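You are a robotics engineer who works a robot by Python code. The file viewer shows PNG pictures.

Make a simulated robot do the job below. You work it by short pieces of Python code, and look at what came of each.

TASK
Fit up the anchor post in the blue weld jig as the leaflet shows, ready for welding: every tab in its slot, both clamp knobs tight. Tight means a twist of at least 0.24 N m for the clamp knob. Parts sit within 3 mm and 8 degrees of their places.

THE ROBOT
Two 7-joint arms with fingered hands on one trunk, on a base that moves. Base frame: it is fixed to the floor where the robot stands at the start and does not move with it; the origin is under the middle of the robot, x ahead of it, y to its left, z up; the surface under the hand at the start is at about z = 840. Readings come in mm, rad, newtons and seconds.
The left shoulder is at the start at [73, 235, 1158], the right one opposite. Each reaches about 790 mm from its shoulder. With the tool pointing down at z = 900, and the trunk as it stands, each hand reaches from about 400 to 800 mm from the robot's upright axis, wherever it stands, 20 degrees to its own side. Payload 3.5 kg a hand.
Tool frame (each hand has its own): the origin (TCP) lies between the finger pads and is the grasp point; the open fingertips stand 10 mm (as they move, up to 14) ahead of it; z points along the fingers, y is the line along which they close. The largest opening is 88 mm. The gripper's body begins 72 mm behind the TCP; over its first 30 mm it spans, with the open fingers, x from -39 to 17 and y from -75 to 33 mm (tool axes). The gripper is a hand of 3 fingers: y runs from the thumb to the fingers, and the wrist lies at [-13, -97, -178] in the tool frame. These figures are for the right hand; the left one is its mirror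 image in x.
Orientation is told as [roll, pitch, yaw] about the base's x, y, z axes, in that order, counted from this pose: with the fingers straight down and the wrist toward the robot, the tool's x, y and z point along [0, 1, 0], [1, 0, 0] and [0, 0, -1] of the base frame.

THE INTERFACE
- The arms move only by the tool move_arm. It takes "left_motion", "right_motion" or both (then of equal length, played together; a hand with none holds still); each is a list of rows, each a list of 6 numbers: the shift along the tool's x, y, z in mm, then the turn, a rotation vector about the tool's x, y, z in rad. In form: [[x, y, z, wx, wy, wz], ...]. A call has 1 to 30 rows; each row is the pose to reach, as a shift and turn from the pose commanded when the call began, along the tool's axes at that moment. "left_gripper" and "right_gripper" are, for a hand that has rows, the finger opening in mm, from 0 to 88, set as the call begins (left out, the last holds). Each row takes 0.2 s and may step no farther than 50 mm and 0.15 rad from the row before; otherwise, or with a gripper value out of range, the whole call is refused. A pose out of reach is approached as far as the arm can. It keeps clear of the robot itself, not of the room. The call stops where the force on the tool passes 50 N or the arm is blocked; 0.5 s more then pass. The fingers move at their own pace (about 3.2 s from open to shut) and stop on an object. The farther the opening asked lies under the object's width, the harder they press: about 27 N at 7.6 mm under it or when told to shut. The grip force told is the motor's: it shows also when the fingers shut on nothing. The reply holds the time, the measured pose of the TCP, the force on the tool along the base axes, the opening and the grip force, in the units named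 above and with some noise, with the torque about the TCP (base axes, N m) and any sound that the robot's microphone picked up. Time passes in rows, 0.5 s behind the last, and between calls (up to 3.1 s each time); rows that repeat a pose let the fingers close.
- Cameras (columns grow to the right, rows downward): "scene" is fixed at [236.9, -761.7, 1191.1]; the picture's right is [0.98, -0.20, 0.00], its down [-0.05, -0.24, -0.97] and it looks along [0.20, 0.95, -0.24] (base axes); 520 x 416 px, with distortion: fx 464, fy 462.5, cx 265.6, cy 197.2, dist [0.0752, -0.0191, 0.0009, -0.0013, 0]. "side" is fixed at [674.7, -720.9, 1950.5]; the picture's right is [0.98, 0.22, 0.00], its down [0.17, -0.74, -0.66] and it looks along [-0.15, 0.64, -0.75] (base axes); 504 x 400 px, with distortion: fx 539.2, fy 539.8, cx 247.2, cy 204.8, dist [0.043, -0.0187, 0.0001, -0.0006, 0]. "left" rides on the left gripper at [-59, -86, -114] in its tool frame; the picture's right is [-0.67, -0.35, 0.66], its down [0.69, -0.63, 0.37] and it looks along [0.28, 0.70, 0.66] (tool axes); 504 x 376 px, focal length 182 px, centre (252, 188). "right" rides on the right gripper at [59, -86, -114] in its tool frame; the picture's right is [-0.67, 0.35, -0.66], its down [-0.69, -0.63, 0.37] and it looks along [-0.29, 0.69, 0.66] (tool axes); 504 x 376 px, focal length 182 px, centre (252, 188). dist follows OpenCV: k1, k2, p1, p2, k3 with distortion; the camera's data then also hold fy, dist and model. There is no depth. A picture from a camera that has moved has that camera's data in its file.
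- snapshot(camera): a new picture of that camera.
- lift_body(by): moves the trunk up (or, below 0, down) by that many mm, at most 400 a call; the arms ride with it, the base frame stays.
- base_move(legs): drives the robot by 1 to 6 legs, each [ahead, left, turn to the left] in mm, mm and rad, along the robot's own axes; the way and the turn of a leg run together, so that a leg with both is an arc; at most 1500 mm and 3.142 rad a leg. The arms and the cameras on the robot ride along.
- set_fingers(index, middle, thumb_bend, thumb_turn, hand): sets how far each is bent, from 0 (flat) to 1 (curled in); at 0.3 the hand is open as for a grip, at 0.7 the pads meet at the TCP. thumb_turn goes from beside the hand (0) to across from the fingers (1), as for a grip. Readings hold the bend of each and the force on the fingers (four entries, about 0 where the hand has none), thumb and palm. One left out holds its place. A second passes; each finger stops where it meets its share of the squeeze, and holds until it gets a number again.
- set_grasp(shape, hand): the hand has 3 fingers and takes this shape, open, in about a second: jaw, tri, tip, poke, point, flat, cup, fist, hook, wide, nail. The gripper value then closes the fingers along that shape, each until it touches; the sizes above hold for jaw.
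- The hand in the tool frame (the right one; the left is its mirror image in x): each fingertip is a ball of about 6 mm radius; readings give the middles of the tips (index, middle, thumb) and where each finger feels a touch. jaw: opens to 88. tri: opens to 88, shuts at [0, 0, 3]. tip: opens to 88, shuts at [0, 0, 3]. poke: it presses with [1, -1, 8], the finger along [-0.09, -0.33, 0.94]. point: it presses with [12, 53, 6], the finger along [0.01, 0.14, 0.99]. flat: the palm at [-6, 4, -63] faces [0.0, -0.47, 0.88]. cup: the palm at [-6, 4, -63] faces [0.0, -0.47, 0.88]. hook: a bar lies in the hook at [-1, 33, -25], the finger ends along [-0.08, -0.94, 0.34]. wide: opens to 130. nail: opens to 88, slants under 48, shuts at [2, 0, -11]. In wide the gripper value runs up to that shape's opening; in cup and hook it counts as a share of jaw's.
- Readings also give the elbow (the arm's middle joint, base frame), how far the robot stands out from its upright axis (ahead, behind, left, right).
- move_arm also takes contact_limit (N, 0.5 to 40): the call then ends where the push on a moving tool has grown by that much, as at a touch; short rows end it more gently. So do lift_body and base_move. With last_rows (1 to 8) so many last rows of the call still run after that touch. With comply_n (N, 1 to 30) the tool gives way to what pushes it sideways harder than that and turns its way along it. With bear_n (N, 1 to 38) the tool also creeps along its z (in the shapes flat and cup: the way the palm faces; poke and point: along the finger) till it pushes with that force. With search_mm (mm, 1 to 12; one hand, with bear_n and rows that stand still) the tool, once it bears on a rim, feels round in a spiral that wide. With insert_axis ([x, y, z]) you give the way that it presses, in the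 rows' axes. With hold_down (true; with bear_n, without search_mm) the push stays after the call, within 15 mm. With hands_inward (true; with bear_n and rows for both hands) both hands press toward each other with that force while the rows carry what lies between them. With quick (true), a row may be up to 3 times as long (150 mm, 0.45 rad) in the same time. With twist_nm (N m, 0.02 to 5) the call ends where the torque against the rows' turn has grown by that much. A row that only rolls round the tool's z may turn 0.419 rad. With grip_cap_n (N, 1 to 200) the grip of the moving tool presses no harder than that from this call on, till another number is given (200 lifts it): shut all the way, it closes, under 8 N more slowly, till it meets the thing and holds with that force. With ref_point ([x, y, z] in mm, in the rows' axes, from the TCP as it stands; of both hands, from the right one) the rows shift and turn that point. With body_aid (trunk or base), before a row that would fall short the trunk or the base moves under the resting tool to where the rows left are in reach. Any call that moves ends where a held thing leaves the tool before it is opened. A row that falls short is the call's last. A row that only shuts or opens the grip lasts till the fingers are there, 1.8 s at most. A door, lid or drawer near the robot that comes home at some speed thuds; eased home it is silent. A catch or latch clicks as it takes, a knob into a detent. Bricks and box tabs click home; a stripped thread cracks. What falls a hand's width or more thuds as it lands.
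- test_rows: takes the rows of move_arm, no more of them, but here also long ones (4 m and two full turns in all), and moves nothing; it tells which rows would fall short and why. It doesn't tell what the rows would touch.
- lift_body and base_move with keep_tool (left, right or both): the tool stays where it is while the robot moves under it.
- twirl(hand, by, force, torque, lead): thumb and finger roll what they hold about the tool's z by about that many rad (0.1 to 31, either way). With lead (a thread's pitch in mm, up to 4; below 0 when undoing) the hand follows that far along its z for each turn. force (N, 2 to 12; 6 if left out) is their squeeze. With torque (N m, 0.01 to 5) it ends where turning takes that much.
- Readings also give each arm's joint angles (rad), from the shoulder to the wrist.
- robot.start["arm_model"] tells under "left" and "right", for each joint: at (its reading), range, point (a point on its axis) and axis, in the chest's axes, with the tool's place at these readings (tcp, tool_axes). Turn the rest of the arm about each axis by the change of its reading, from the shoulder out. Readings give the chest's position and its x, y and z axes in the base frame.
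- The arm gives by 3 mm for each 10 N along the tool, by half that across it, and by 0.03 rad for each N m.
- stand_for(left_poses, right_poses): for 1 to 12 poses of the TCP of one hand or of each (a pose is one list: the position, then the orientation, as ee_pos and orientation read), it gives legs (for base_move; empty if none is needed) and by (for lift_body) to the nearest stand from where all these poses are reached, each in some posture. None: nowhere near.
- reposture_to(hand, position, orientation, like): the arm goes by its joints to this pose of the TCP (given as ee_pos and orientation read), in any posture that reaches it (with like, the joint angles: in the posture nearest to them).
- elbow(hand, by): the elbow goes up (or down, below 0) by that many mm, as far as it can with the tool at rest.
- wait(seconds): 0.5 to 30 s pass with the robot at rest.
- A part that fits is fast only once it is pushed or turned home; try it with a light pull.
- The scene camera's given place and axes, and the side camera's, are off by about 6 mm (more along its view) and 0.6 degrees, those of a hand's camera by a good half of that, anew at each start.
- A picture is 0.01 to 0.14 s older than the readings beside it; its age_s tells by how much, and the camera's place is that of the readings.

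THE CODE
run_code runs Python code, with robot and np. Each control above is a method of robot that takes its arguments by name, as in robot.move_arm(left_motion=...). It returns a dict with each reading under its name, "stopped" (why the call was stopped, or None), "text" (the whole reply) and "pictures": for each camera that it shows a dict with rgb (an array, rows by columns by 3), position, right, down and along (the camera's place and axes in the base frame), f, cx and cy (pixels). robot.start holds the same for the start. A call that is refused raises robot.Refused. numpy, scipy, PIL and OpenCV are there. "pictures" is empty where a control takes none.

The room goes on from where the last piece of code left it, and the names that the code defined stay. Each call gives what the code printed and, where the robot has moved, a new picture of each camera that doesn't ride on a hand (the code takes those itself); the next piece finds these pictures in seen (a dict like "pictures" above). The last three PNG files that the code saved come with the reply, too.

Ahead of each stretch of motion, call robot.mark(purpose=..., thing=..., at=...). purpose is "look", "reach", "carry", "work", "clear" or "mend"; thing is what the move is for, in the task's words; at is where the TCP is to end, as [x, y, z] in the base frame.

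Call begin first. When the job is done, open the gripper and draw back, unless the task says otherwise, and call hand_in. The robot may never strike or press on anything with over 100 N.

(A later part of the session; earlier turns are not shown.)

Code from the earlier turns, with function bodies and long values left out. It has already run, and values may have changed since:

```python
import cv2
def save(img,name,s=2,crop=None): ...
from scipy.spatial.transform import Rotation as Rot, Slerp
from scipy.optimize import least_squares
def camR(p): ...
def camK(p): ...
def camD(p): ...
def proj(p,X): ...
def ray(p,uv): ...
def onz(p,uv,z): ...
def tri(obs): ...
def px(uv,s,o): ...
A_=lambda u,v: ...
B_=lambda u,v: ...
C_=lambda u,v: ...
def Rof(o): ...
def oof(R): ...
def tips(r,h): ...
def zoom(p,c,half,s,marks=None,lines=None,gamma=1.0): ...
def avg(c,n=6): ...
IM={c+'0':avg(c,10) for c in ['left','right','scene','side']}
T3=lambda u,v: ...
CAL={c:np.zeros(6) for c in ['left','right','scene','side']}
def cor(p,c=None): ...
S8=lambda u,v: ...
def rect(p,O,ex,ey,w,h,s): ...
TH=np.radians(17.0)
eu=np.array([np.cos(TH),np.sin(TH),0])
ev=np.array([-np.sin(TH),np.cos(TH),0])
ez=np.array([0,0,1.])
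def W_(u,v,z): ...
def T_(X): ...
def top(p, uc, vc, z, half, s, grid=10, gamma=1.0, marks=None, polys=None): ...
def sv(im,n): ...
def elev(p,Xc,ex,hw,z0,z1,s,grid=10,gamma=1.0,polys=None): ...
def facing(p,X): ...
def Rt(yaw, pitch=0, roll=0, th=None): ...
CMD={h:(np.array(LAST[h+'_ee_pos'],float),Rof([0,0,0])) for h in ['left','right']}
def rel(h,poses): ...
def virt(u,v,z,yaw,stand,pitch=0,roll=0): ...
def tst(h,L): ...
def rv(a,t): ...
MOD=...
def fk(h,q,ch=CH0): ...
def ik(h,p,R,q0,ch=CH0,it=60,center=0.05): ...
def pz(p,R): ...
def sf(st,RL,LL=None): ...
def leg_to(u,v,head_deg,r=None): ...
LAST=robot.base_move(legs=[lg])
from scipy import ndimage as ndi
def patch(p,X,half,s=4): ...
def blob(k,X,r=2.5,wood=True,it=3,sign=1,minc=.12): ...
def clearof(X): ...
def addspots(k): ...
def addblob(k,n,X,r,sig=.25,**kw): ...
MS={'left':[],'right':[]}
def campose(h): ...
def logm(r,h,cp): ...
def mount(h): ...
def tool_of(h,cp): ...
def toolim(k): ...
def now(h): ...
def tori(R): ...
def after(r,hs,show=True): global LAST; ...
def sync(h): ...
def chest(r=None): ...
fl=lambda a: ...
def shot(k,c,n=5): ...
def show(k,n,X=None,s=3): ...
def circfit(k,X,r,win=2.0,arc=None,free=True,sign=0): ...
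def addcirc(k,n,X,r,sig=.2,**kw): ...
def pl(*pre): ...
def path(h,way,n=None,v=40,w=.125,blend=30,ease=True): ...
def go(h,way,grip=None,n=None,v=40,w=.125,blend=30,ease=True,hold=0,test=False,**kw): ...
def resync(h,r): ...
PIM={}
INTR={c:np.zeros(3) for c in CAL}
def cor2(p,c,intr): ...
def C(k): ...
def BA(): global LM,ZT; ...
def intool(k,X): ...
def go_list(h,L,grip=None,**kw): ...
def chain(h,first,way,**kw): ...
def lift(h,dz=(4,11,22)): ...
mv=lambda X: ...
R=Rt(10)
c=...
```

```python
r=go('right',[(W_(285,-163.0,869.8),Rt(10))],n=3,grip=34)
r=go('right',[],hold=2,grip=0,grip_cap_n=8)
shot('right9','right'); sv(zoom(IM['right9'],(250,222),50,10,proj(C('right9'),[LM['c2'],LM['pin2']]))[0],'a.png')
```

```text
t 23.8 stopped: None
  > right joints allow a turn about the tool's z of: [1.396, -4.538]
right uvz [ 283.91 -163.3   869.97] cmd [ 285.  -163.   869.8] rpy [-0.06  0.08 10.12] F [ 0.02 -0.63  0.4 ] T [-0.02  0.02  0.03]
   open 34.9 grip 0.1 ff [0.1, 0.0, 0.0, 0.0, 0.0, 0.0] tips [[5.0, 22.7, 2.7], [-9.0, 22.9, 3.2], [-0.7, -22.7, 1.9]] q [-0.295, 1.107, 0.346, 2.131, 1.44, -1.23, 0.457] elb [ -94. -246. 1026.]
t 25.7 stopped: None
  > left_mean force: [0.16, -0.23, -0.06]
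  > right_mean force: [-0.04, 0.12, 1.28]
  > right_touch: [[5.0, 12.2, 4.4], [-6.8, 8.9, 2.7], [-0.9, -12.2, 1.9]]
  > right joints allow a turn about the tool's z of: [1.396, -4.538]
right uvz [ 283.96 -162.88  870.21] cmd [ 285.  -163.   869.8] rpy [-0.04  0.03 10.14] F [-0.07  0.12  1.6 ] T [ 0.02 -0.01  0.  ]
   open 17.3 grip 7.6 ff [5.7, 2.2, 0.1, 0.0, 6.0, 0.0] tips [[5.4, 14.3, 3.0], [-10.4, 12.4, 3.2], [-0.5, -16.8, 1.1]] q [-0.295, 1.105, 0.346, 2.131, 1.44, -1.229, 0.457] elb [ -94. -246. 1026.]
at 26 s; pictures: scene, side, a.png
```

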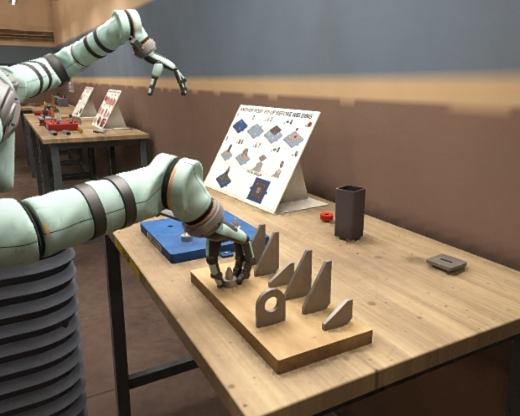

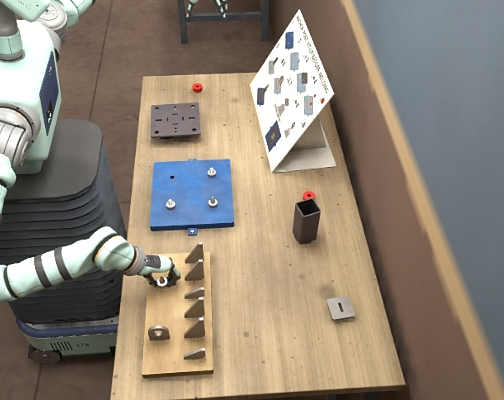

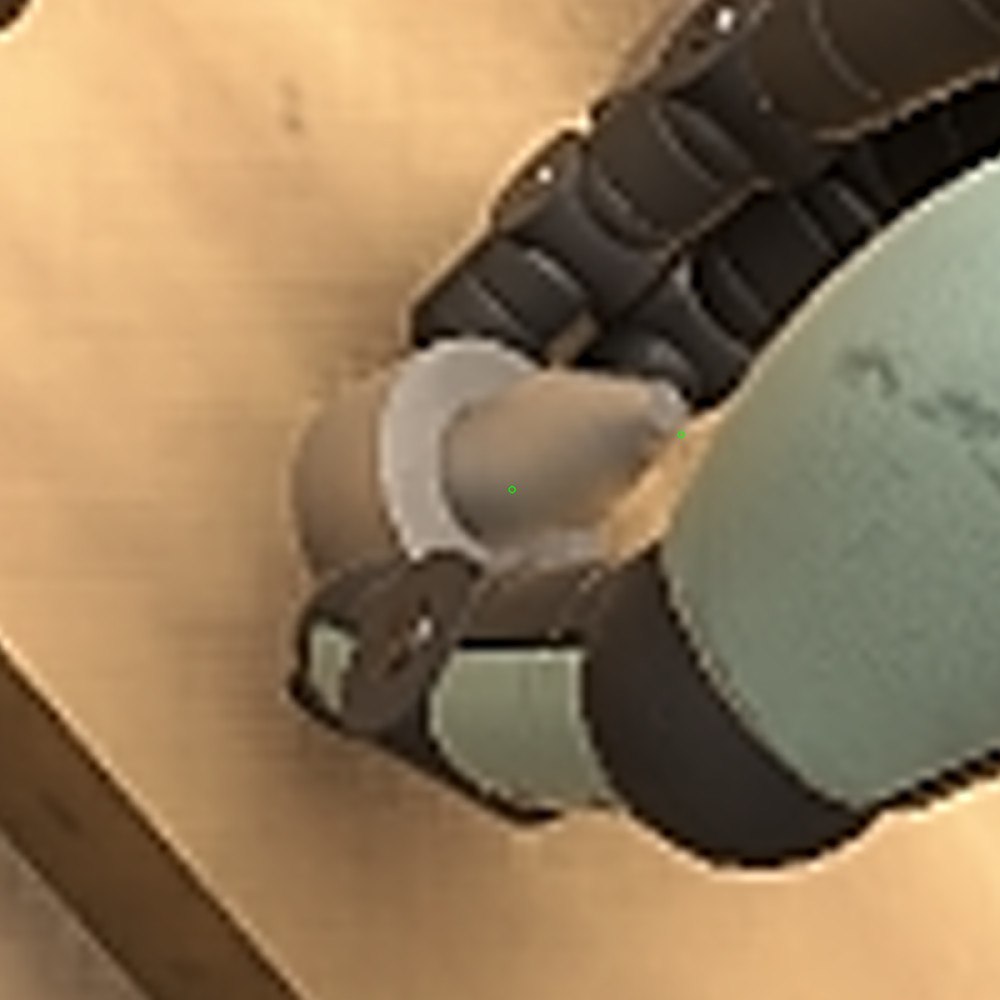

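```python
pz9=toolim('right9')[0][2]
c9=circfit('right9',np.r_[LM['c2'][:2],pz9+2.0],12,sign=-1,arc=(0,130),free=False); off=intool('right9',c9[0]); print(off)
R=Rt(20); tgt=LM['holeNL']+12.3*ez-R@off
robot.mark(purpose='carry',thing='second locating pin',at=fl(tgt))
p0=CMD['right'][0]
L=chain('right',lift('right'),[(p0+72*ez,Rt(10)),(tgt+72*ez,R),(tgt+24*ez,R)])
r=go_list('right',L)
shot('right10','right'); p,Rr=toolim('right10'); k='right10'
hc=circfit(k,LM['holeNL'],6,arc=(50,230),free=False,sign=1); print('hole',T_(hc[0]),hc[2])
cc=circfit(k,p+Rr@off,12,sign=-1,arc=(10,140),free=False); print('collar',T_(cc[0]),cc[2],intool(k,cc[0]))
cb=circfit(k,p+Rr@off-12*ez,12,arc=(70,160),free=False); print('collar bottom',T_(cb[0]),cb[2])
s=circfit(k,LM['sFL'],12); print('sFL',T_(s[0]),s[1:])
sv(zoom(IM[k],(240,222),50,10,proj(C(k),[p+Rr@off,p+Rr@off+19.4*ez,LM['holeNL']]))[0],'a.png')
shot('sc','scene'); sv(elev(C('sc'),LM['holeNL'],facing(C('sc'),LM['holeNL']),40,845,925,8),'b.png')
```

```text
[-0.25  0.22 -2.  ]
t 30.1 stopped: None
  > right_touch: [[3.0, 10.7, 2.2], [-6.4, 9.8, 3.5], [-0.2, -12.3, 2.6]]
  > right hand out of reach, approached as far as the arm can: row 14 (row 14: joint 1, 2 at its end (1 is at the shoulder); short by 29.0 mm and 0.017 rad)
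  > right joints allow a turn about the tool's z of: [0.0, -0.524]
right uvz [297.31 133.09 941.59] cmd [299.58 190.43 893.87] rpy [-0.18 -0.05 18.49] F [ 0.58 -0.49 -0.8 ] T [-0.02 -0.02  0.  ]
   open 18.2 grip 7.7 ff [4.5, 2.8, 0.0, 0.0, 7.0, 0.0] tips [[5.4, 14.3, 3.0], [-10.4, 12.4, 3.2], [0.2, -16.2, 2.3]] q [-1.168, 2.555, 1.201, 2.388, 1.115, -1.091, 1.918] elb [ 160. -154. 1264.]
hole [299.51 191.14 859.57] 0.10379509306114487
collar [298.2  132.5  943.59] 0.10709386917271058 [-0.85  0.66 -2.  ]
collar bottom [298.13 132.59 931.59] 0.0946738754860954
sFL [411.56 190.69 871.92] (np.float64(12.097192783195347), np.float64(0.22600586522254584))
at 30 s; pictures: scene, side, a.png, b.png
```

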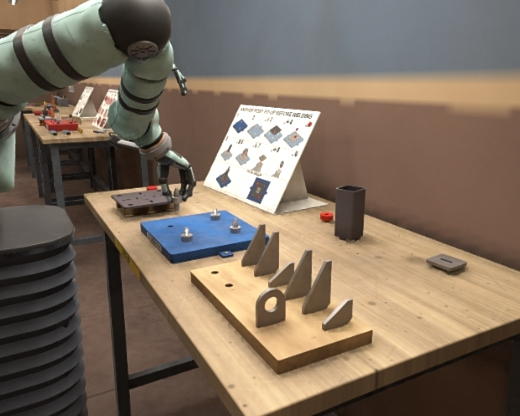

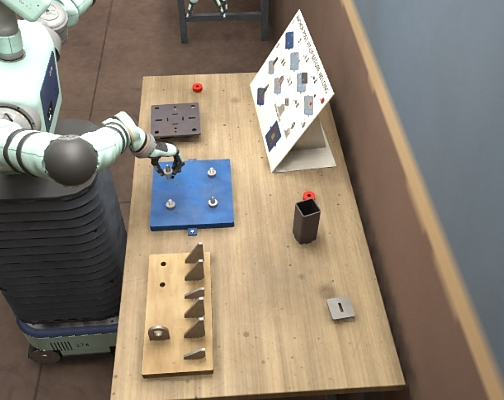

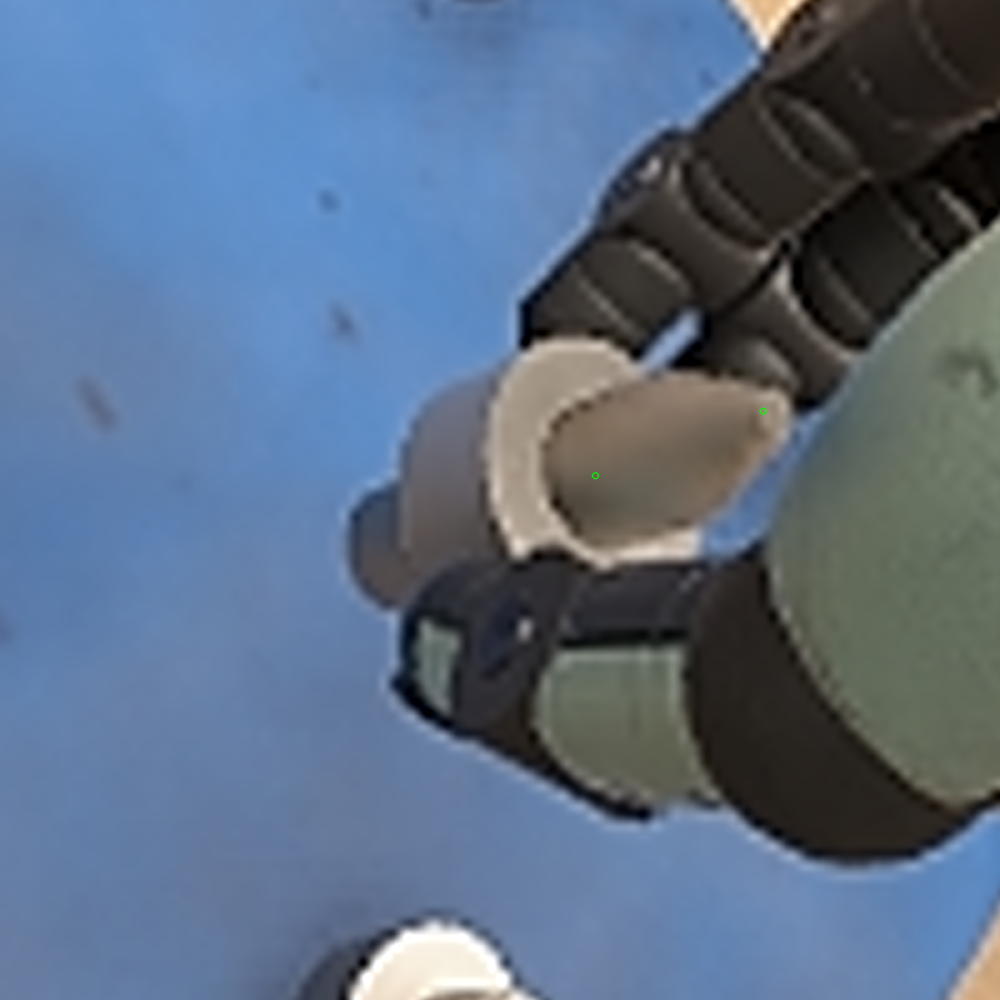

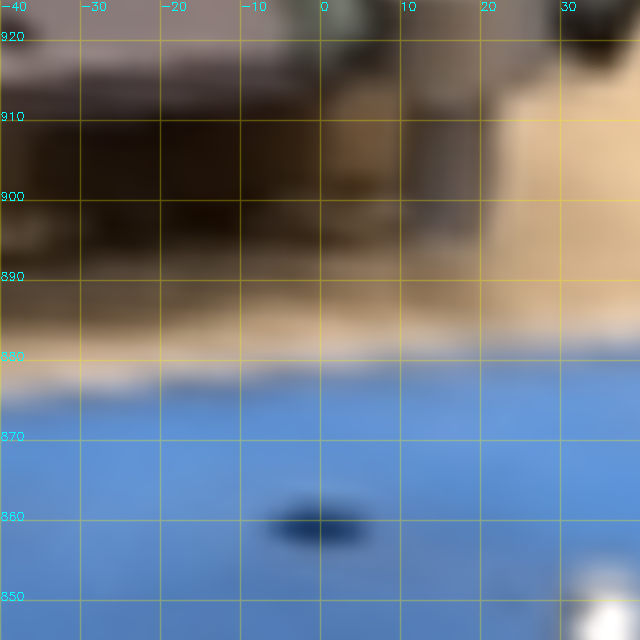

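```python
sync('right'); ch=chest(); q=np.array(LAST['right_joint angles']); p,R,_,_=fk('right',q,ch); print(T_(p),T_(CMD['right'][0]))
def selfmotion(h,q,ch,sg,n=60,step=.12):
    p,R,_,_=fk(h,q,ch); prev=None; out=[]
    for i in range(n):
        pp,RR,Ps,As=fk(h,q,ch); J=np.vstack([np.cross(As,pp-Ps).T/300,As.T]); nv=np.linalg.svd(J)[2][-1]
        if prev is None: nv*=sg*np.sign(nv[0])
        elif nv@prev<0: nv=-nv
        prev=nv; q,e,mg,el=ik(h,p,R,q+step*nv,ch,it=8,center=0)
        out.append((q,e,mg,T_(el)))
        if e>2e-3: break
    return out
for sg in (1,):
    for o in selfmotion('right',q,ch,sg)[::3]: print(o[0],round(o[1],4),round(o[2],2),o[3].round())
```

```text
[295.01 132.56 943.36] [297.31 133.09 941.59]
[-1.1   2.57  1.13  2.39  1.1  -1.05  1.95] 0.0095 0.0 [ 160. -149. 1275.]
at 30 s; pictures: none, as the robot has not moved
```

```python
keep=MOD['right']['rng'].copy(); MOD['right']['rng']=keep*0+[-9,9]
for sg in (1,-1):
    print(sg)
    for o in selfmotion('right',q,ch,sg,n=70)[::4]: print(o[0],round(o[1],4),o[3].round())
MOD['right']['rng']=keep
for q0 in ([.6,.7,-.6,2.3,1.1,-1.9,1.4],[1.0,1.0,-.9,2.3,1.2,-1.7,1.8]):
    o=ik('right',W_(310,190,985),Rt(20),q0,ch,center=0); print(o[0],o[1],T_(o[3]))
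```

```text
1
[-1.09  2.57  1.13  2.39  1.1  -1.05  1.95] 0.0 [ 161. -147. 1276.]
[-0.82  2.69  0.85  2.4   0.99 -0.87  2.1 ] 0.0 [ 159. -110. 1321.]
[-0.62  2.84  0.63  2.41  0.81 -0.7   2.33] 0.0 [ 152.  -62. 1358.]
[-0.5   3.01  0.49  2.42  0.56 -0.58  2.63] 0.0 [ 143.  -13. 1381.]
[-0.42  3.15  0.39  2.42  0.29 -0.53  2.97] 0.0 [ 133.   31. 1392.]
[-0.36  3.29  0.32  2.43  0.02 -0.52  3.32] 0.0 [ 123.   73. 1395.]
[-0.32  3.44  0.24  2.43 -0.23 -0.57  3.69] 0.0 [ 112.  116. 1391.]
[-0.27  3.63  0.17  2.43 -0.43 -0.68  4.06] 0.0 [  97.  167. 1376.]
[-0.24  3.86  0.07  2.43 -0.55 -0.86  4.41] 0.0 [  80.  221. 1343.]
[-0.24  4.11 -0.03  2.43 -0.56 -1.09  4.72] 0.0 [  62.  271. 1292.]
[-0.28  4.36 -0.17  2.43 -0.5  -1.34  5.  ] 0.0 [  47.  304. 1229.]
[-0.41  4.58 -0.38  2.42 -0.39 -1.56  5.25] 0.0 [  37.  318. 1167.]
[-0.66  4.71 -0.67  2.41 -0.29 -1.71  5.42] 0.0 [  31.  318. 1125.]
[-0.97  4.76 -1.    2.39 -0.21 -1.8   5.53] 0.0 [  29.  315. 1100.]
[-1.29  4.79 -1.33  2.39 -0.14 -1.86  5.6 ] 0.0 [  27.  311. 1083.]
[-1.62  4.79 -1.66  2.38 -0.07 -1.92  5.67] 0.0 [  25.  307. 1069.]
[-1.95  4.78 -1.98  2.39  0.   -1.97  5.75] 0.0 [  24.  302. 1054.]
[-2.27  4.74 -2.31  2.4   0.09 -2.03  5.84] 0.0 [  22.  293. 1035.]
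-1
[-1.24  2.54  1.28  2.39  1.13 -1.13  1.89] 0.0 [ 161. -161. 1253.]
[-1.55  2.52  1.59  2.38  1.17 -1.3   1.8 ] 0.0 [ 158. -179. 1207.]
[-1.87  2.55  1.9   2.39  1.2  -1.46  1.72] 0.0 [ 151. -189. 1159.]
[-2.16  2.64  2.2   2.4   1.23 -1.65  1.63] 0.0 [ 139. -188. 1102.]
[-2.42  2.81  2.47  2.41  1.25 -1.87  1.54] 0.0 [ 121. -170. 1037.]
[-2.61  3.06  2.69  2.42  1.26 -2.13  1.42] 0.0 [  96. -126.  969.]
[-2.74  3.37  2.86  2.43  1.24 -2.37  1.26] 0.0 [ 67. -54. 915.]
[-2.81  3.69  3.    2.43  1.13 -2.54  1.02] 0.0 [ 42.  35. 892.]
[-2.84  3.97  3.12  2.43  0.93 -2.55  0.72] 0.0 [ 27. 115. 898.]
[-2.83  4.21  3.22  2.43  0.7  -2.46  0.39] 0.0 [ 19. 177. 921.]
[-2.78  4.41  3.35  2.43  0.47 -2.33  0.08] 0.0 [ 17. 227. 954.]
[-2.64  4.59  3.55  2.42  0.27 -2.19 -0.19] 0.0 [ 18. 266. 993.]
[-2.4   4.71  3.84  2.41  0.13 -2.07 -0.38] 0.0 [  21.  288. 1025.]
[-2.09  4.77  4.16  2.39  0.04 -1.99 -0.5 ] 0.0 [  23.  299. 1047.]
[-1.76  4.79  4.49  2.38 -0.04 -1.94 -0.58] 0.0 [  25.  305. 1062.]
[-1.43  4.79  4.82  2.38 -0.11 -1.89 -0.65] 0.0 [  26.  310. 1077.]
[-1.1   4.78  5.15  2.39 -0.18 -1.83 -0.72] 0.0 [  28.  313. 1092.]
[-0.79  4.74  5.47  2.4  -0.26 -1.76 -0.81] 0.0 [  30.  317. 1113.]
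[ 0.97  0.64 -0.62  2.39  1.67 -2.44  1.93] 1.0461712693388807e-15 [ 213.61  -94.4  1004.4 ]
[ 1.25  0.92 -0.94  2.4   1.54 -1.96  1.91] 1.3010433573742758e-15 [ 230.08 -136.24 1104.91]
at 30 s; pictures: none, as the robot has not moved
```

```python
for tg_,q0 in [((320,170,990),[1.0,.9,-.9,2.3,1.3,-1.9,1.8])]:
    o=ik('right',W_(*tg_),Rt(20),q0,ch,center=0); print(o[0],T_(o[3]))
    for t in np.linspace(0,1,9):
        pp,RR,Ps,_=fk('right',q+(o[0]-q)*t,ch); print(round(t,2),T_(pp).round(),tori(RR).round(),T_(Ps[3]).round())
print(robot.test_rows(right_motion=rel('right',path('right',[(W_(305,115,1020),Rt(18))])))['text'])
```

```text
[ 1.16  0.95 -0.82  2.39  1.57 -1.97  1.81] [ 215.77 -151.05 1090.44]
0.0 [295. 133. 943.] [-0. -0. 18.] [ 161. -154. 1264.]
0.12 [337.  27. 990.] [-10.  -7.   5.] [ 104. -189. 1295.]
0.25 [ 345.  -59. 1027.] [-11. -13.  -7.] [  48. -222. 1291.]
0.38 [ 337. -110. 1036.] [ -8. -14. -18.] [   9. -251. 1256.]
0.5 [ 331. -119. 1019.] [ -1. -11. -23.] [  -1. -269. 1200.]
0.62 [337. -81. 995.] [  4.  -6. -22.] [  24. -270. 1141.]
0.75 [345.  -8. 980.] [  7.  -2. -12.] [  78. -252. 1096.]
0.88 [342.  83. 980.] [7. 0. 2.] [ 147. -211. 1077.]
1.0 [320. 170. 990.] [-0. -0. 20.] [ 216. -151. 1090.]
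every row is in reach
right fingertips at the last pose, as now bent (base frame): [[268.0, 211.0, 1017.0], [275.0, 198.0, 1017.0], [246.0, 190.0, 1018.0]]
at 30 s; pictures: scene, side
```

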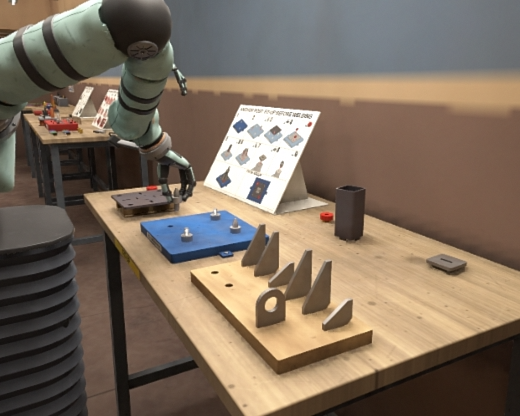

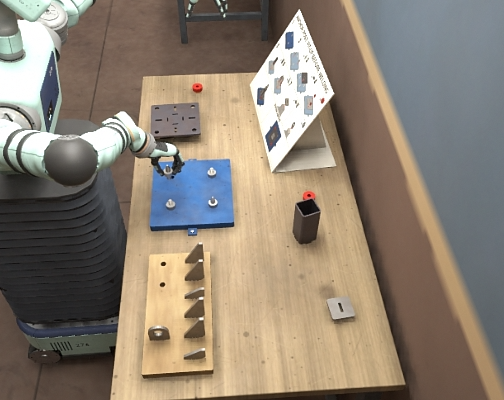

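```python
tp,tR=W_(335,40,1000),Rt(15)
o=ik('right',tp,tR,[.8,1.0,-.6,2.3,1.4,-1.8,1.5],ch,center=0); print(o[0],T_(o[3]))
zs=[]
for t in np.linspace(0,1,9):
    pp,RR,Ps,_=fk('right',q+(o[0]-q)*t,ch); print(round(t,2),T_(pp).round(),tori(RR).round()); zs.append(T_(pp))
zs=np.array(zs); assert zs[zs[:,1]<-40,2].min()>985
robot.mark(purpose='mend',thing='second locating pin',at=fl(tp))
r=robot.reposture_to(hand='right',position=fl(tp),orientation=fl(oof(tR)),like=fl(o[0]))
CMD['right']=(tp,tR); after(r,['right']);
```

```text
[ 0.74  1.28 -0.37  2.38  1.63 -1.74  1.4 ] [ 110.91 -237.39 1094.49]
0.0 [295. 133. 943.] [-0. -0. 18.]
0.12 [331.  49. 982.] [-10.  -5.  10.]
0.25 [ 343.  -24. 1018.] [-14.  -9.   2.]
0.38 [ 340.  -77. 1039.] [-15. -11.  -5.]
0.5 [ 332. -106. 1041.] [-12. -11. -10.]
0.62 [ 328. -106. 1029.] [ -8.  -8. -11.]
0.75 [ 330.  -78. 1013.] [-4. -5. -7.]
0.88 [ 335.  -26. 1002.] [-1. -2.  2.]
1.0 [ 335.   40. 1000.] [ 0.  0. 15.]
t 33.0 stopped: None
  > right_touch: [[2.7, 10.4, 2.4], [-7.1, 8.9, 2.8], [0.1, -11.8, 1.8]]
right uvz [336.46  39.83 999.51] cmd [ 335.   40. 1000.] rpy [-0.39 -0.04 15.09] F [ 0.74 -0.33 -0.2 ] T [-0.01  0.   -0.03]
   open 18.4 grip 8.0 ff [4.6, 3.5, 0.0, 0.1, 7.4, 0.0] tips [[5.4, 14.3, 3.0], [-8.8, 13.6, 3.0], [0.2, -16.2, 2.3]] q [0.77, 1.321, -0.394, 2.398, 1.623, -1.702, 1.405] elb [ 113. -239. 1108.]
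at 33 s; pictures: scene, side
```

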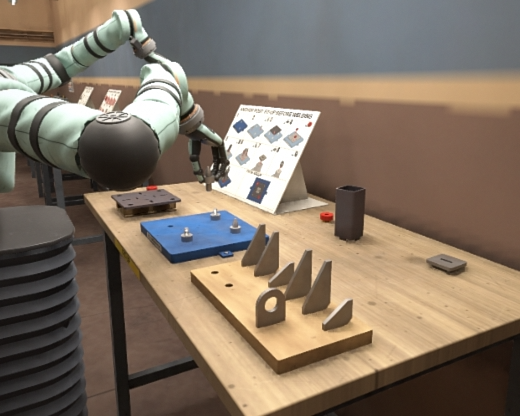

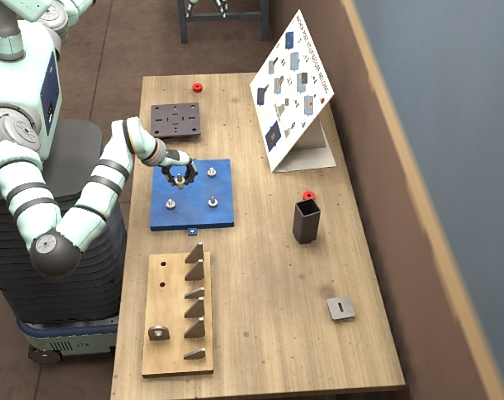

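```python
def go_list(h,L,grip=None,**kw):
    a={h+'_motion':rel(h,L)}
    t=robot.test_rows(**a)['text']
    if not t.startswith('every row'): print(t); raise RuntimeError('out of reach')
    if grip is not None: a[h+'_gripper']=float(grip)
    r=robot.move_arm(**a,**kw); CMD[h]=L[-1]
    short='out of reach' in r['text']
    if r['stopped'] or short or 'bear_n' in kw or 'comply_n' in kw: resync(h,r)
    after(r,[h])
    if short: raise RuntimeError('fell short')
    return r
def go(h,way,grip=None,n=None,v=40,w=.125,blend=30,ease=True,hold=0,**kw):
    L=path(h,way,n,v,w,blend,ease) if way else []
    return go_list(h,L+[L[-1] if L else CMD[h]]*hold,grip,**kw)
def meas(h,r=None):
    r=r or LAST; p,R=now(h)
    return (p+np.array(r[h+'_ee_pos']))/2,Rot.from_matrix([R,Rof(r[h+'_orientation'])]).mean().as_matrix()
def resync(h,r):
    p,R=meas(h,r); F=R.T@np.array(r[h+'_force']); CMD[h]=(p-R@(F*[.15,.15,.3]),Rot.from_rotvec(-.03*np.array(r[h+'_torque'])).as_matrix()@R)
off=np.array([-.85,.6,-2]); R=Rt(22); tgt=LM['holeNL']+12.3*ez-R@off
robot.mark(purpose='carry',thing='second locating pin',at=fl(tgt))
r=go('right',[(tgt+65*ez+W_(8,-10,0),R),(tgt+24*ez,R)])
def pincheck(k):
    shot(k,'right'); p,Rr=toolim(k)
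    hc=circfit(k,LM['holeNL'],6,arc=(50,230),free=False,sign=1); print('hole',T_(hc[0]),hc[2])
    cc=circfit(k,p+Rr@off,12,sign=-1,arc=(10,140),free=False); print('collar',T_(cc[0]),cc[2],intool(k,cc[0]))
    cb=circfit(k,p+Rr@off-12*ez,12,arc=(70,160),free=False); print('collar bottom',T_(cb[0]),cb[2])
    s=circfit(k,LM['sFL'],12); print('sFL',T_(s[0]),s[1:])
    sv(zoom(IM[k],(240,222),50,10,proj(C(k),[p+Rr@off,p+Rr@off+19.4*ez,LM['holeNL']]))[0],'a.png')
    shot('sc','scene'); sv(elev(C('sc'),LM['holeNL'],facing(C('sc'),LM['holeNL']),40,845,925,8),'b.png'); show(k,'c.png')
pincheck('right11')
```

```text
t 35.0 stopped: None
  > right_touch: [[4.7, 10.7, 2.6], [-7.0, 9.9, 2.7], [0.5, -11.9, 1.5]]
  > right joints allow a turn about the tool's z of: [0.524, -5.411]
right uvz [299.56 191.86 893.93] cmd [299.   190.83 893.87] rpy [-0.14 -0.18 22.11] F [ 0.1  -0.03 -0.1 ] T [-0.02 -0.    0.02]
   open 17.8 grip 8.0 ff [4.3, 3.3, 0.1, 0.1, 7.1, 0.0] tips [[5.3, 14.4, 4.1], [-8.8, 13.6, 3.0], [1.0, -16.0, 1.9]] q [0.883, 0.791, -0.929, 2.391, 1.176, -1.941, 1.721] elb [ 185. -133. 1000.]
hole [299.64 192.35 859.57] 0.09933639355387314
collar [299.78 192.46 895.94] 0.08813754661270945 [ 0.47  0.44 -2.  ]
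collar bottom [300.14 192.18 883.94] 0.09130349991179809
sFL [413.06 192.44 871.92] (np.float64(11.832353724433043), np.float64(0.6692047971278434))
at 35 s; pictures: scene, side, a.png, b.png, c.png
```

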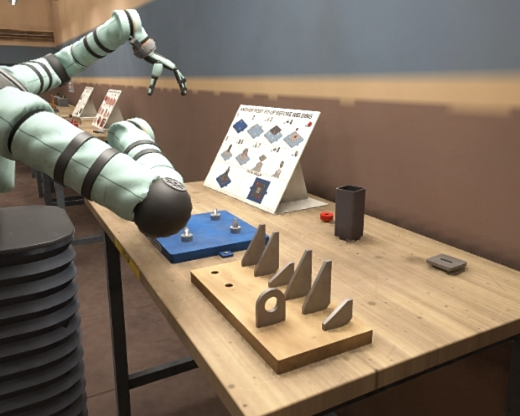

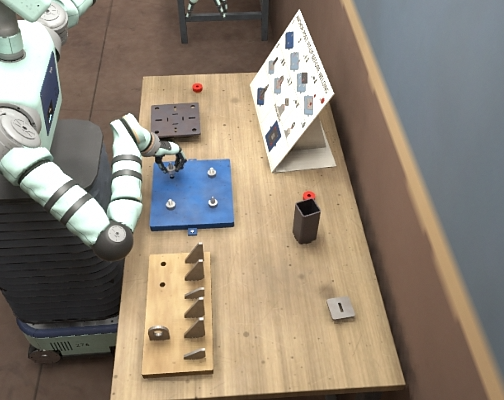

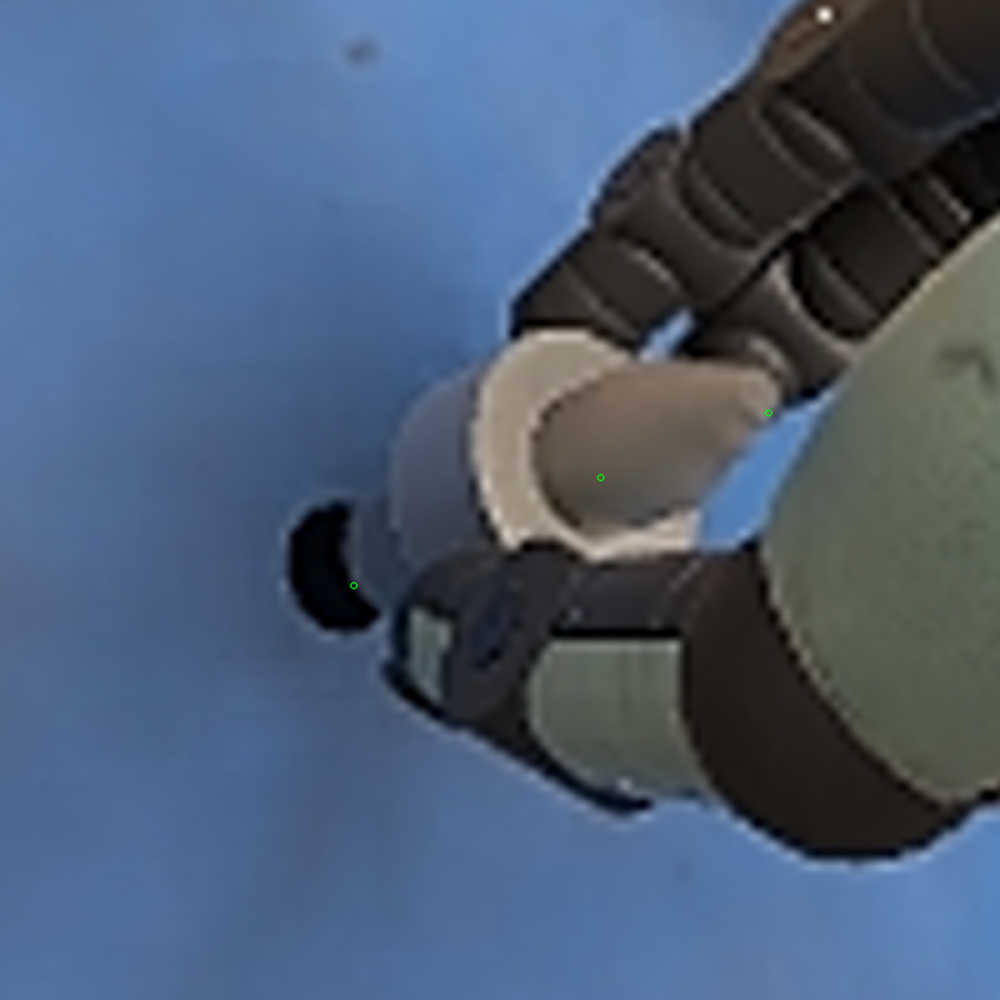

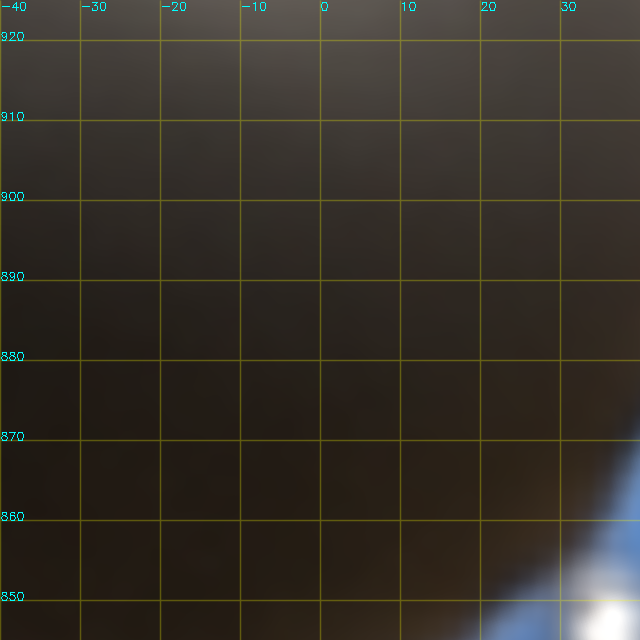

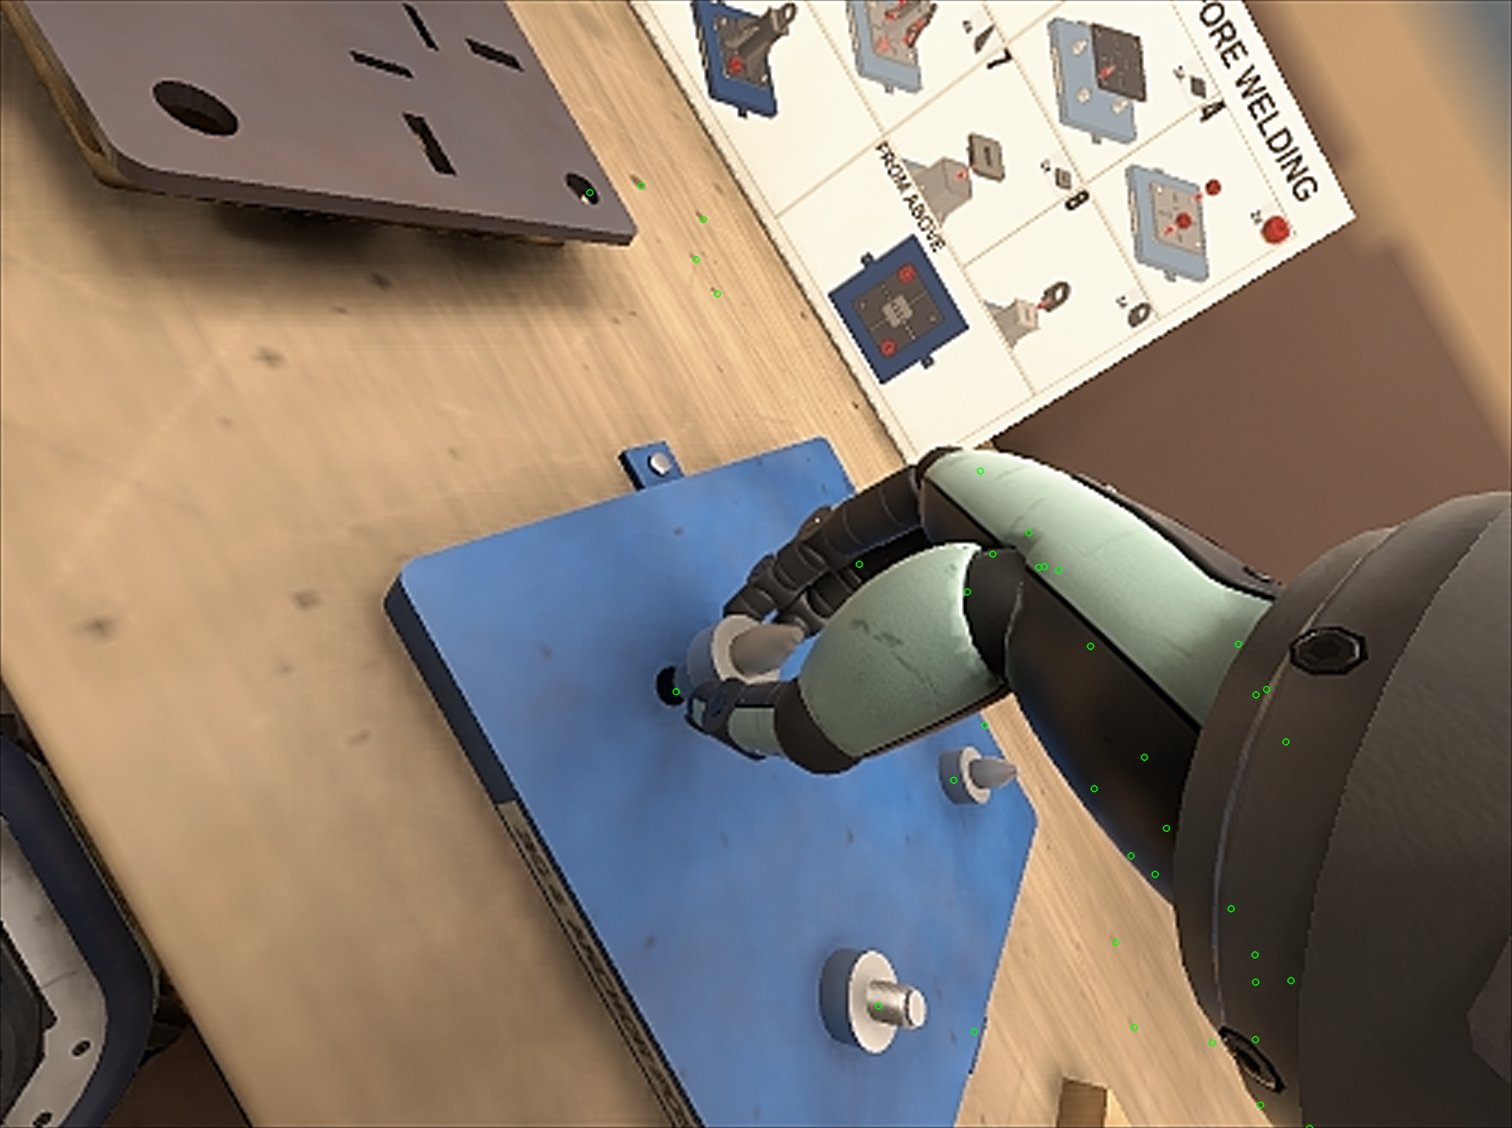

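```python
p0,R=CMD['right']; d=W_(-.7,.4,0)
r=go_list('right',[(p0+d-z*ez,R) for z in (2.5,5,8,12,17,21,24,26)],contact_limit=3)
shot('right12','right');k='right12'
sv(zoom(IM[k],(240,222),50,10,proj(C(k),[LM['holeNL']+z*ez for z in (0,12.3,32)]))[0],'a.png')
```

```text
t 37.3 stopped: stopped in row 8 (right hand): the force on the tool changed by as much as was asked; the commanded pose now lies on the row's line, as far along as the tool got
  > right_touch: [[3.4, 11.2, 4.3], [-6.7, 9.8, 2.2], [0.2, -12.5, 1.7]]
  > right joints allow a turn about the tool's z of: [0.524, -5.411]
  > stopped in row 8 (right hand): the force on the tool changed by as much as was asked; the commanded pose now lies on the row's line, as far along as the tool got
right uvz [298.   191.05 870.35] cmd [297.74 191.25 870.96] rpy [-0.06 -0.21 21.89] F [ 0.32 -0.31 -0.7 ] T [ 0.04 -0.    0.  ]
   open 17.7 grip 7.6 ff [4.5, 3.4, 0.0, 0.0, 6.7, 0.0] tips [[5.3, 14.4, 4.1], [-8.8, 13.6, 3.0], [0.4, -15.7, 2.6]] q [0.826, 0.778, -0.96, 2.365, 1.066, -1.876, 1.672] elb [ 176. -134.  988.]
at 37 s; pictures: scene, side, a.png
```

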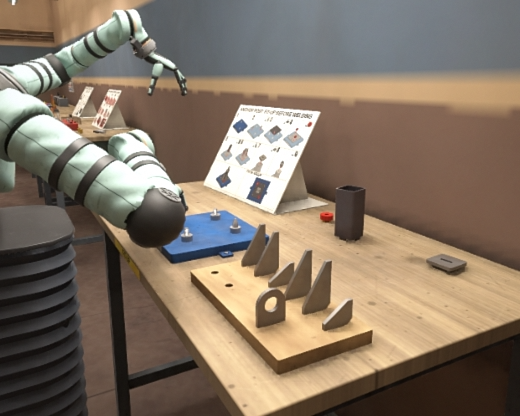

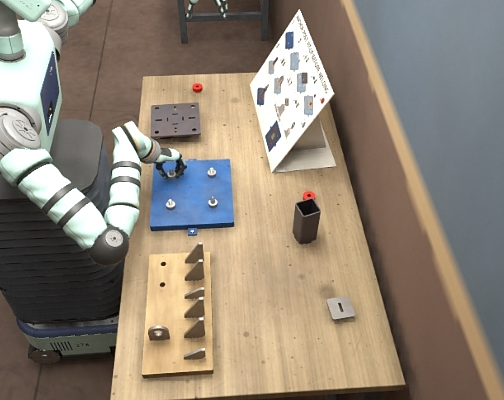

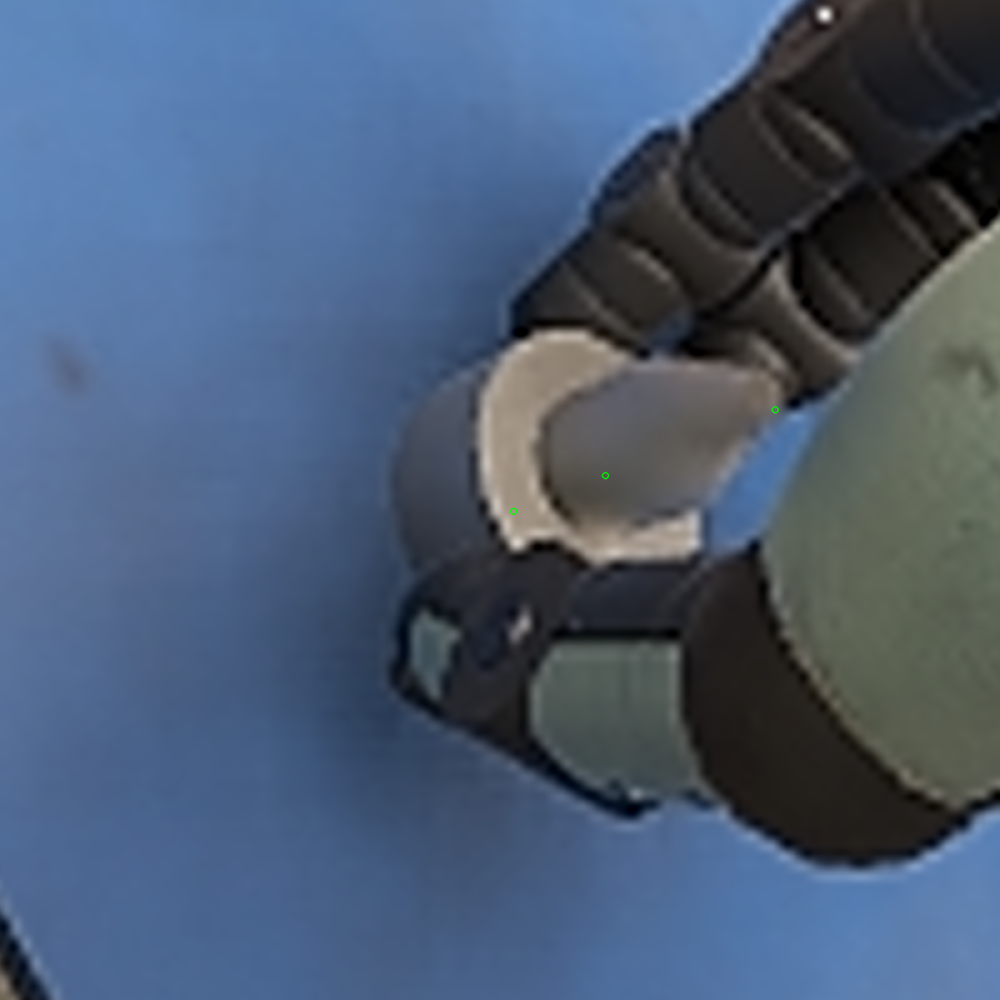

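```python
PS=np.r_[.6,.6,.6,.0015,.0015,.0015]
def seg(a,b,step=2.5,trim=1.0):
    a=np.array(a,float);b=np.array(b,float);L=np.linalg.norm(b-a);d=(b-a)/L
    t=np.linspace(trim/L,1-trim/L,step if isinstance(step,int) else 8); return a+t[:,None]*(b-a),np.tile(d,(len(t),1))
def circ(c,r,ex=eu,ey=ev,a0=0,a1=360,n=24):
    a=np.radians(np.linspace(a0,a1,n,endpoint=False))[:,None]; return c+r*(np.cos(a)*ex+np.sin(a)*ey),-np.sin(a)*ex+np.cos(a)*ey
def cat(L): return np.vstack([l[0] for l in L]),np.vstack([l[1] for l in L])
HM={}
def edgefit(model,x0,sig,keys,wins=(3,2,1.5,1.2),masks={},verbose=True):
    x0=np.array(x0,float);x=x0.copy();sig=np.array(sig,float)
    for w in wins:
        data=[]
        for k in keys:
            p=C(k);X,D=model(x,k);uv=proj(p,X);t=proj(p,X+.3*D)-uv;t/=np.linalg.norm(t,axis=1)[:,None]+1e-9;n=np.stack([-t[:,1],t[:,0]],1)
            s=np.arange(-w-1,w+1.01,.1);g=(uv[:,None,:]+n[:,None,:]*s[None,:,None]).astype(np.float32)
            img=p['rgb'].astype(np.float32)**.6
            v=np.mean([cv2.remap(img,(g[...,0]+e*t[:,None,0]).astype(np.float32),(g[...,1]+e*t[:,None,1]).astype(np.float32),cv2.INTER_CUBIC) for e in(-.7,0,.7)],0)
            gr=np.linalg.norm(ndi.gaussian_filter1d(v,4,axis=1,order=1),axis=2)[:,10:-10]*10;s=s[10:-10]
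            j=gr.argmax(1);m=gr.max(1);Hh,Ww=img.shape[:2]
            ok=(j>0)&(j<len(s)-1)&(m>1.0)&(uv[:,0]>3)&(uv[:,0]<Ww-4)&(uv[:,1]>3)&(uv[:,1]<Hh-4)&((X-p['position'])@p['along']>10)
            if k in masks: ok&=~masks[k][np.clip(uv[:,1].round().astype(int),0,Hh-1),np.clip(uv[:,0].round().astype(int),0,Ww-1)]
            data.append((k,p,ok,(uv+n*s[j][:,None])[ok],n[ok]))
        def res(z):
            xx=x0+z*sig
            return np.concatenate([((proj(p,model(xx,k)[0][ok])-e)*n).sum(1)/.3 for k,p,ok,e,n in data]+[z])
        so=least_squares(res,(x-x0)/sig,loss='soft_l1' if w==wins[0] else 'cauchy');x=x0+so.x*sig
    sd=np.sqrt(np.diag(np.linalg.pinv(so.jac.T@so.jac)))*sig
    if verbose: print('fit',x,'sd',sd,'n',[int(d[2].sum()) for d in data],'med px',round(np.median(np.abs(so.fun))*.3,2))
    return x
def overlay(k,M,s=None,margin=12,size=750,gamma=.8):
    uv=proj(C(k),M[0]);Hh,Ww=IM[k]['rgb'].shape[:2]
    q=uv[(uv[:,0]>0)&(uv[:,0]<Ww)&(uv[:,1]>0)&(uv[:,1]<Hh)]
    c=(q.min(0)+q.max(0))/2;half=int((q.max(0)-q.min(0)).max()/2+margin);s=size/(2*half)
    im,o=zoom(IM[k],c,half,s,gamma=gamma)
    for a in q: cv2.circle(im,tuple(int(round(v*16)) for v in (a-o+.5)*s-.5),16,(0,255,0),-1,cv2.LINE_AA,4)
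    return cv2.resize(im,(size,size))
def frame(u,v,z,yaw,tu=0,tv=0):
    R=Rot.from_rotvec(np.radians(tu)*eu+np.radians(tv)*ev).as_matrix()@Rot.from_euler('z',TH+np.radians(yaw)).as_matrix(); o=W_(u,v,z)
    return (lambda a,b,c=0:o+R@np.array([a,b,c],float)),R
def rectE(f,a0,a1,b0,b1,c=0,n=6,trim=1):
    P_=[f(a0,b0,c),f(a1,b0,c),f(a1,b1,c),f(a0,b1,c)]
    return [seg(P_[i],P_[(i+1)%4],n if np.isscalar(n) else n[i%2],trim) for i in range(4)]
def plateM(x,k):
    f,R=frame(*x[:4]);h=x[4]
    L=rectE(f,-h,h,-h,h,0,24,8)+[circ(f(a,b),x[5]) for a in(-56,56) for b in(-56,56)]
    if k in('right11','right10','right12'): L.append(seg(f(-h,-h,-x[6]),f(h,-h,-x[6]),20,8))
    return cat(L)
def reg(k,items):
    # register a hand picture on known things: items = [(world point, uv, sigma)]
    c=CAL[IM[k]['cam']];it=INTR[IM[k]['cam']];X=np.array([i[0] for i in items]);U=np.array([i[1] for i in items]);sg=np.array([i[2] for i in items])[:,None]
    s=least_squares(lambda z:np.r_[((proj(cor2(IM[k],c+z*PS,it),X)-U)/sg).ravel(),z],np.zeros(6),loss='soft_l1',f_scale=2)
    PIM[k]=s.x*PS; print('reg',k,len(items),T_(camR(IM[k]).T@PIM[k][:3]),np.degrees(PIM[k][3:]),'rms',np.sqrt(np.mean(s.fun[:-6]**2)).round(2))
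def spots(k):
    out=[]
    for n,X in LM.items():
        if n.startswith('t_') and n!='t_cFR':
            b=blob(k,X)
            if b is not None: out.append((X,b[0],.3))
    return out
def ci(k,X,r,sig=.2,**kw):
    c=circfit(k,X,r,free=False,**kw); return (X,proj(C(k),c[0]),sig)
reg('right11',spots('right11')+[ci('right11',LM['holeNL'],6,arc=(50,230),sign=1,win=3),ci('right11',LM['sNR'],12,arc=(-10,230),win=3)])
sv(np.hstack([top(C(k),306,422,877.3,90,4.2,gamma=.7) for k in ['right11','left1']]),'a.png')
xp=edgefit(plateM,[306,422,877.3,2,74,6.5,6],[3,3,2,2,2,1,1],['right11','left1','side0','right1'])
sv(np.hstack([overlay(k,plateM(xp,k)) for k in ['right11','left1']]),'b.png')
sv(elev(C('scene0'),W_(306,348,0),eu,100,820,920,7,gamma=.6),'c.png')
```

```text
reg right11 7 [ 0.06 -1.73  0.03] [-0.05  0.12  0.06] rms 0.49
fit [306.09 423.48 875.88   1.98  74.95   6.67   6.12] sd [0.06 0.07 0.08 0.04 0.05 0.04 0.15] n [110, 94, 192, 40] med px 0.2
at 37 s; pictures: a.png, b.png, c.png
```

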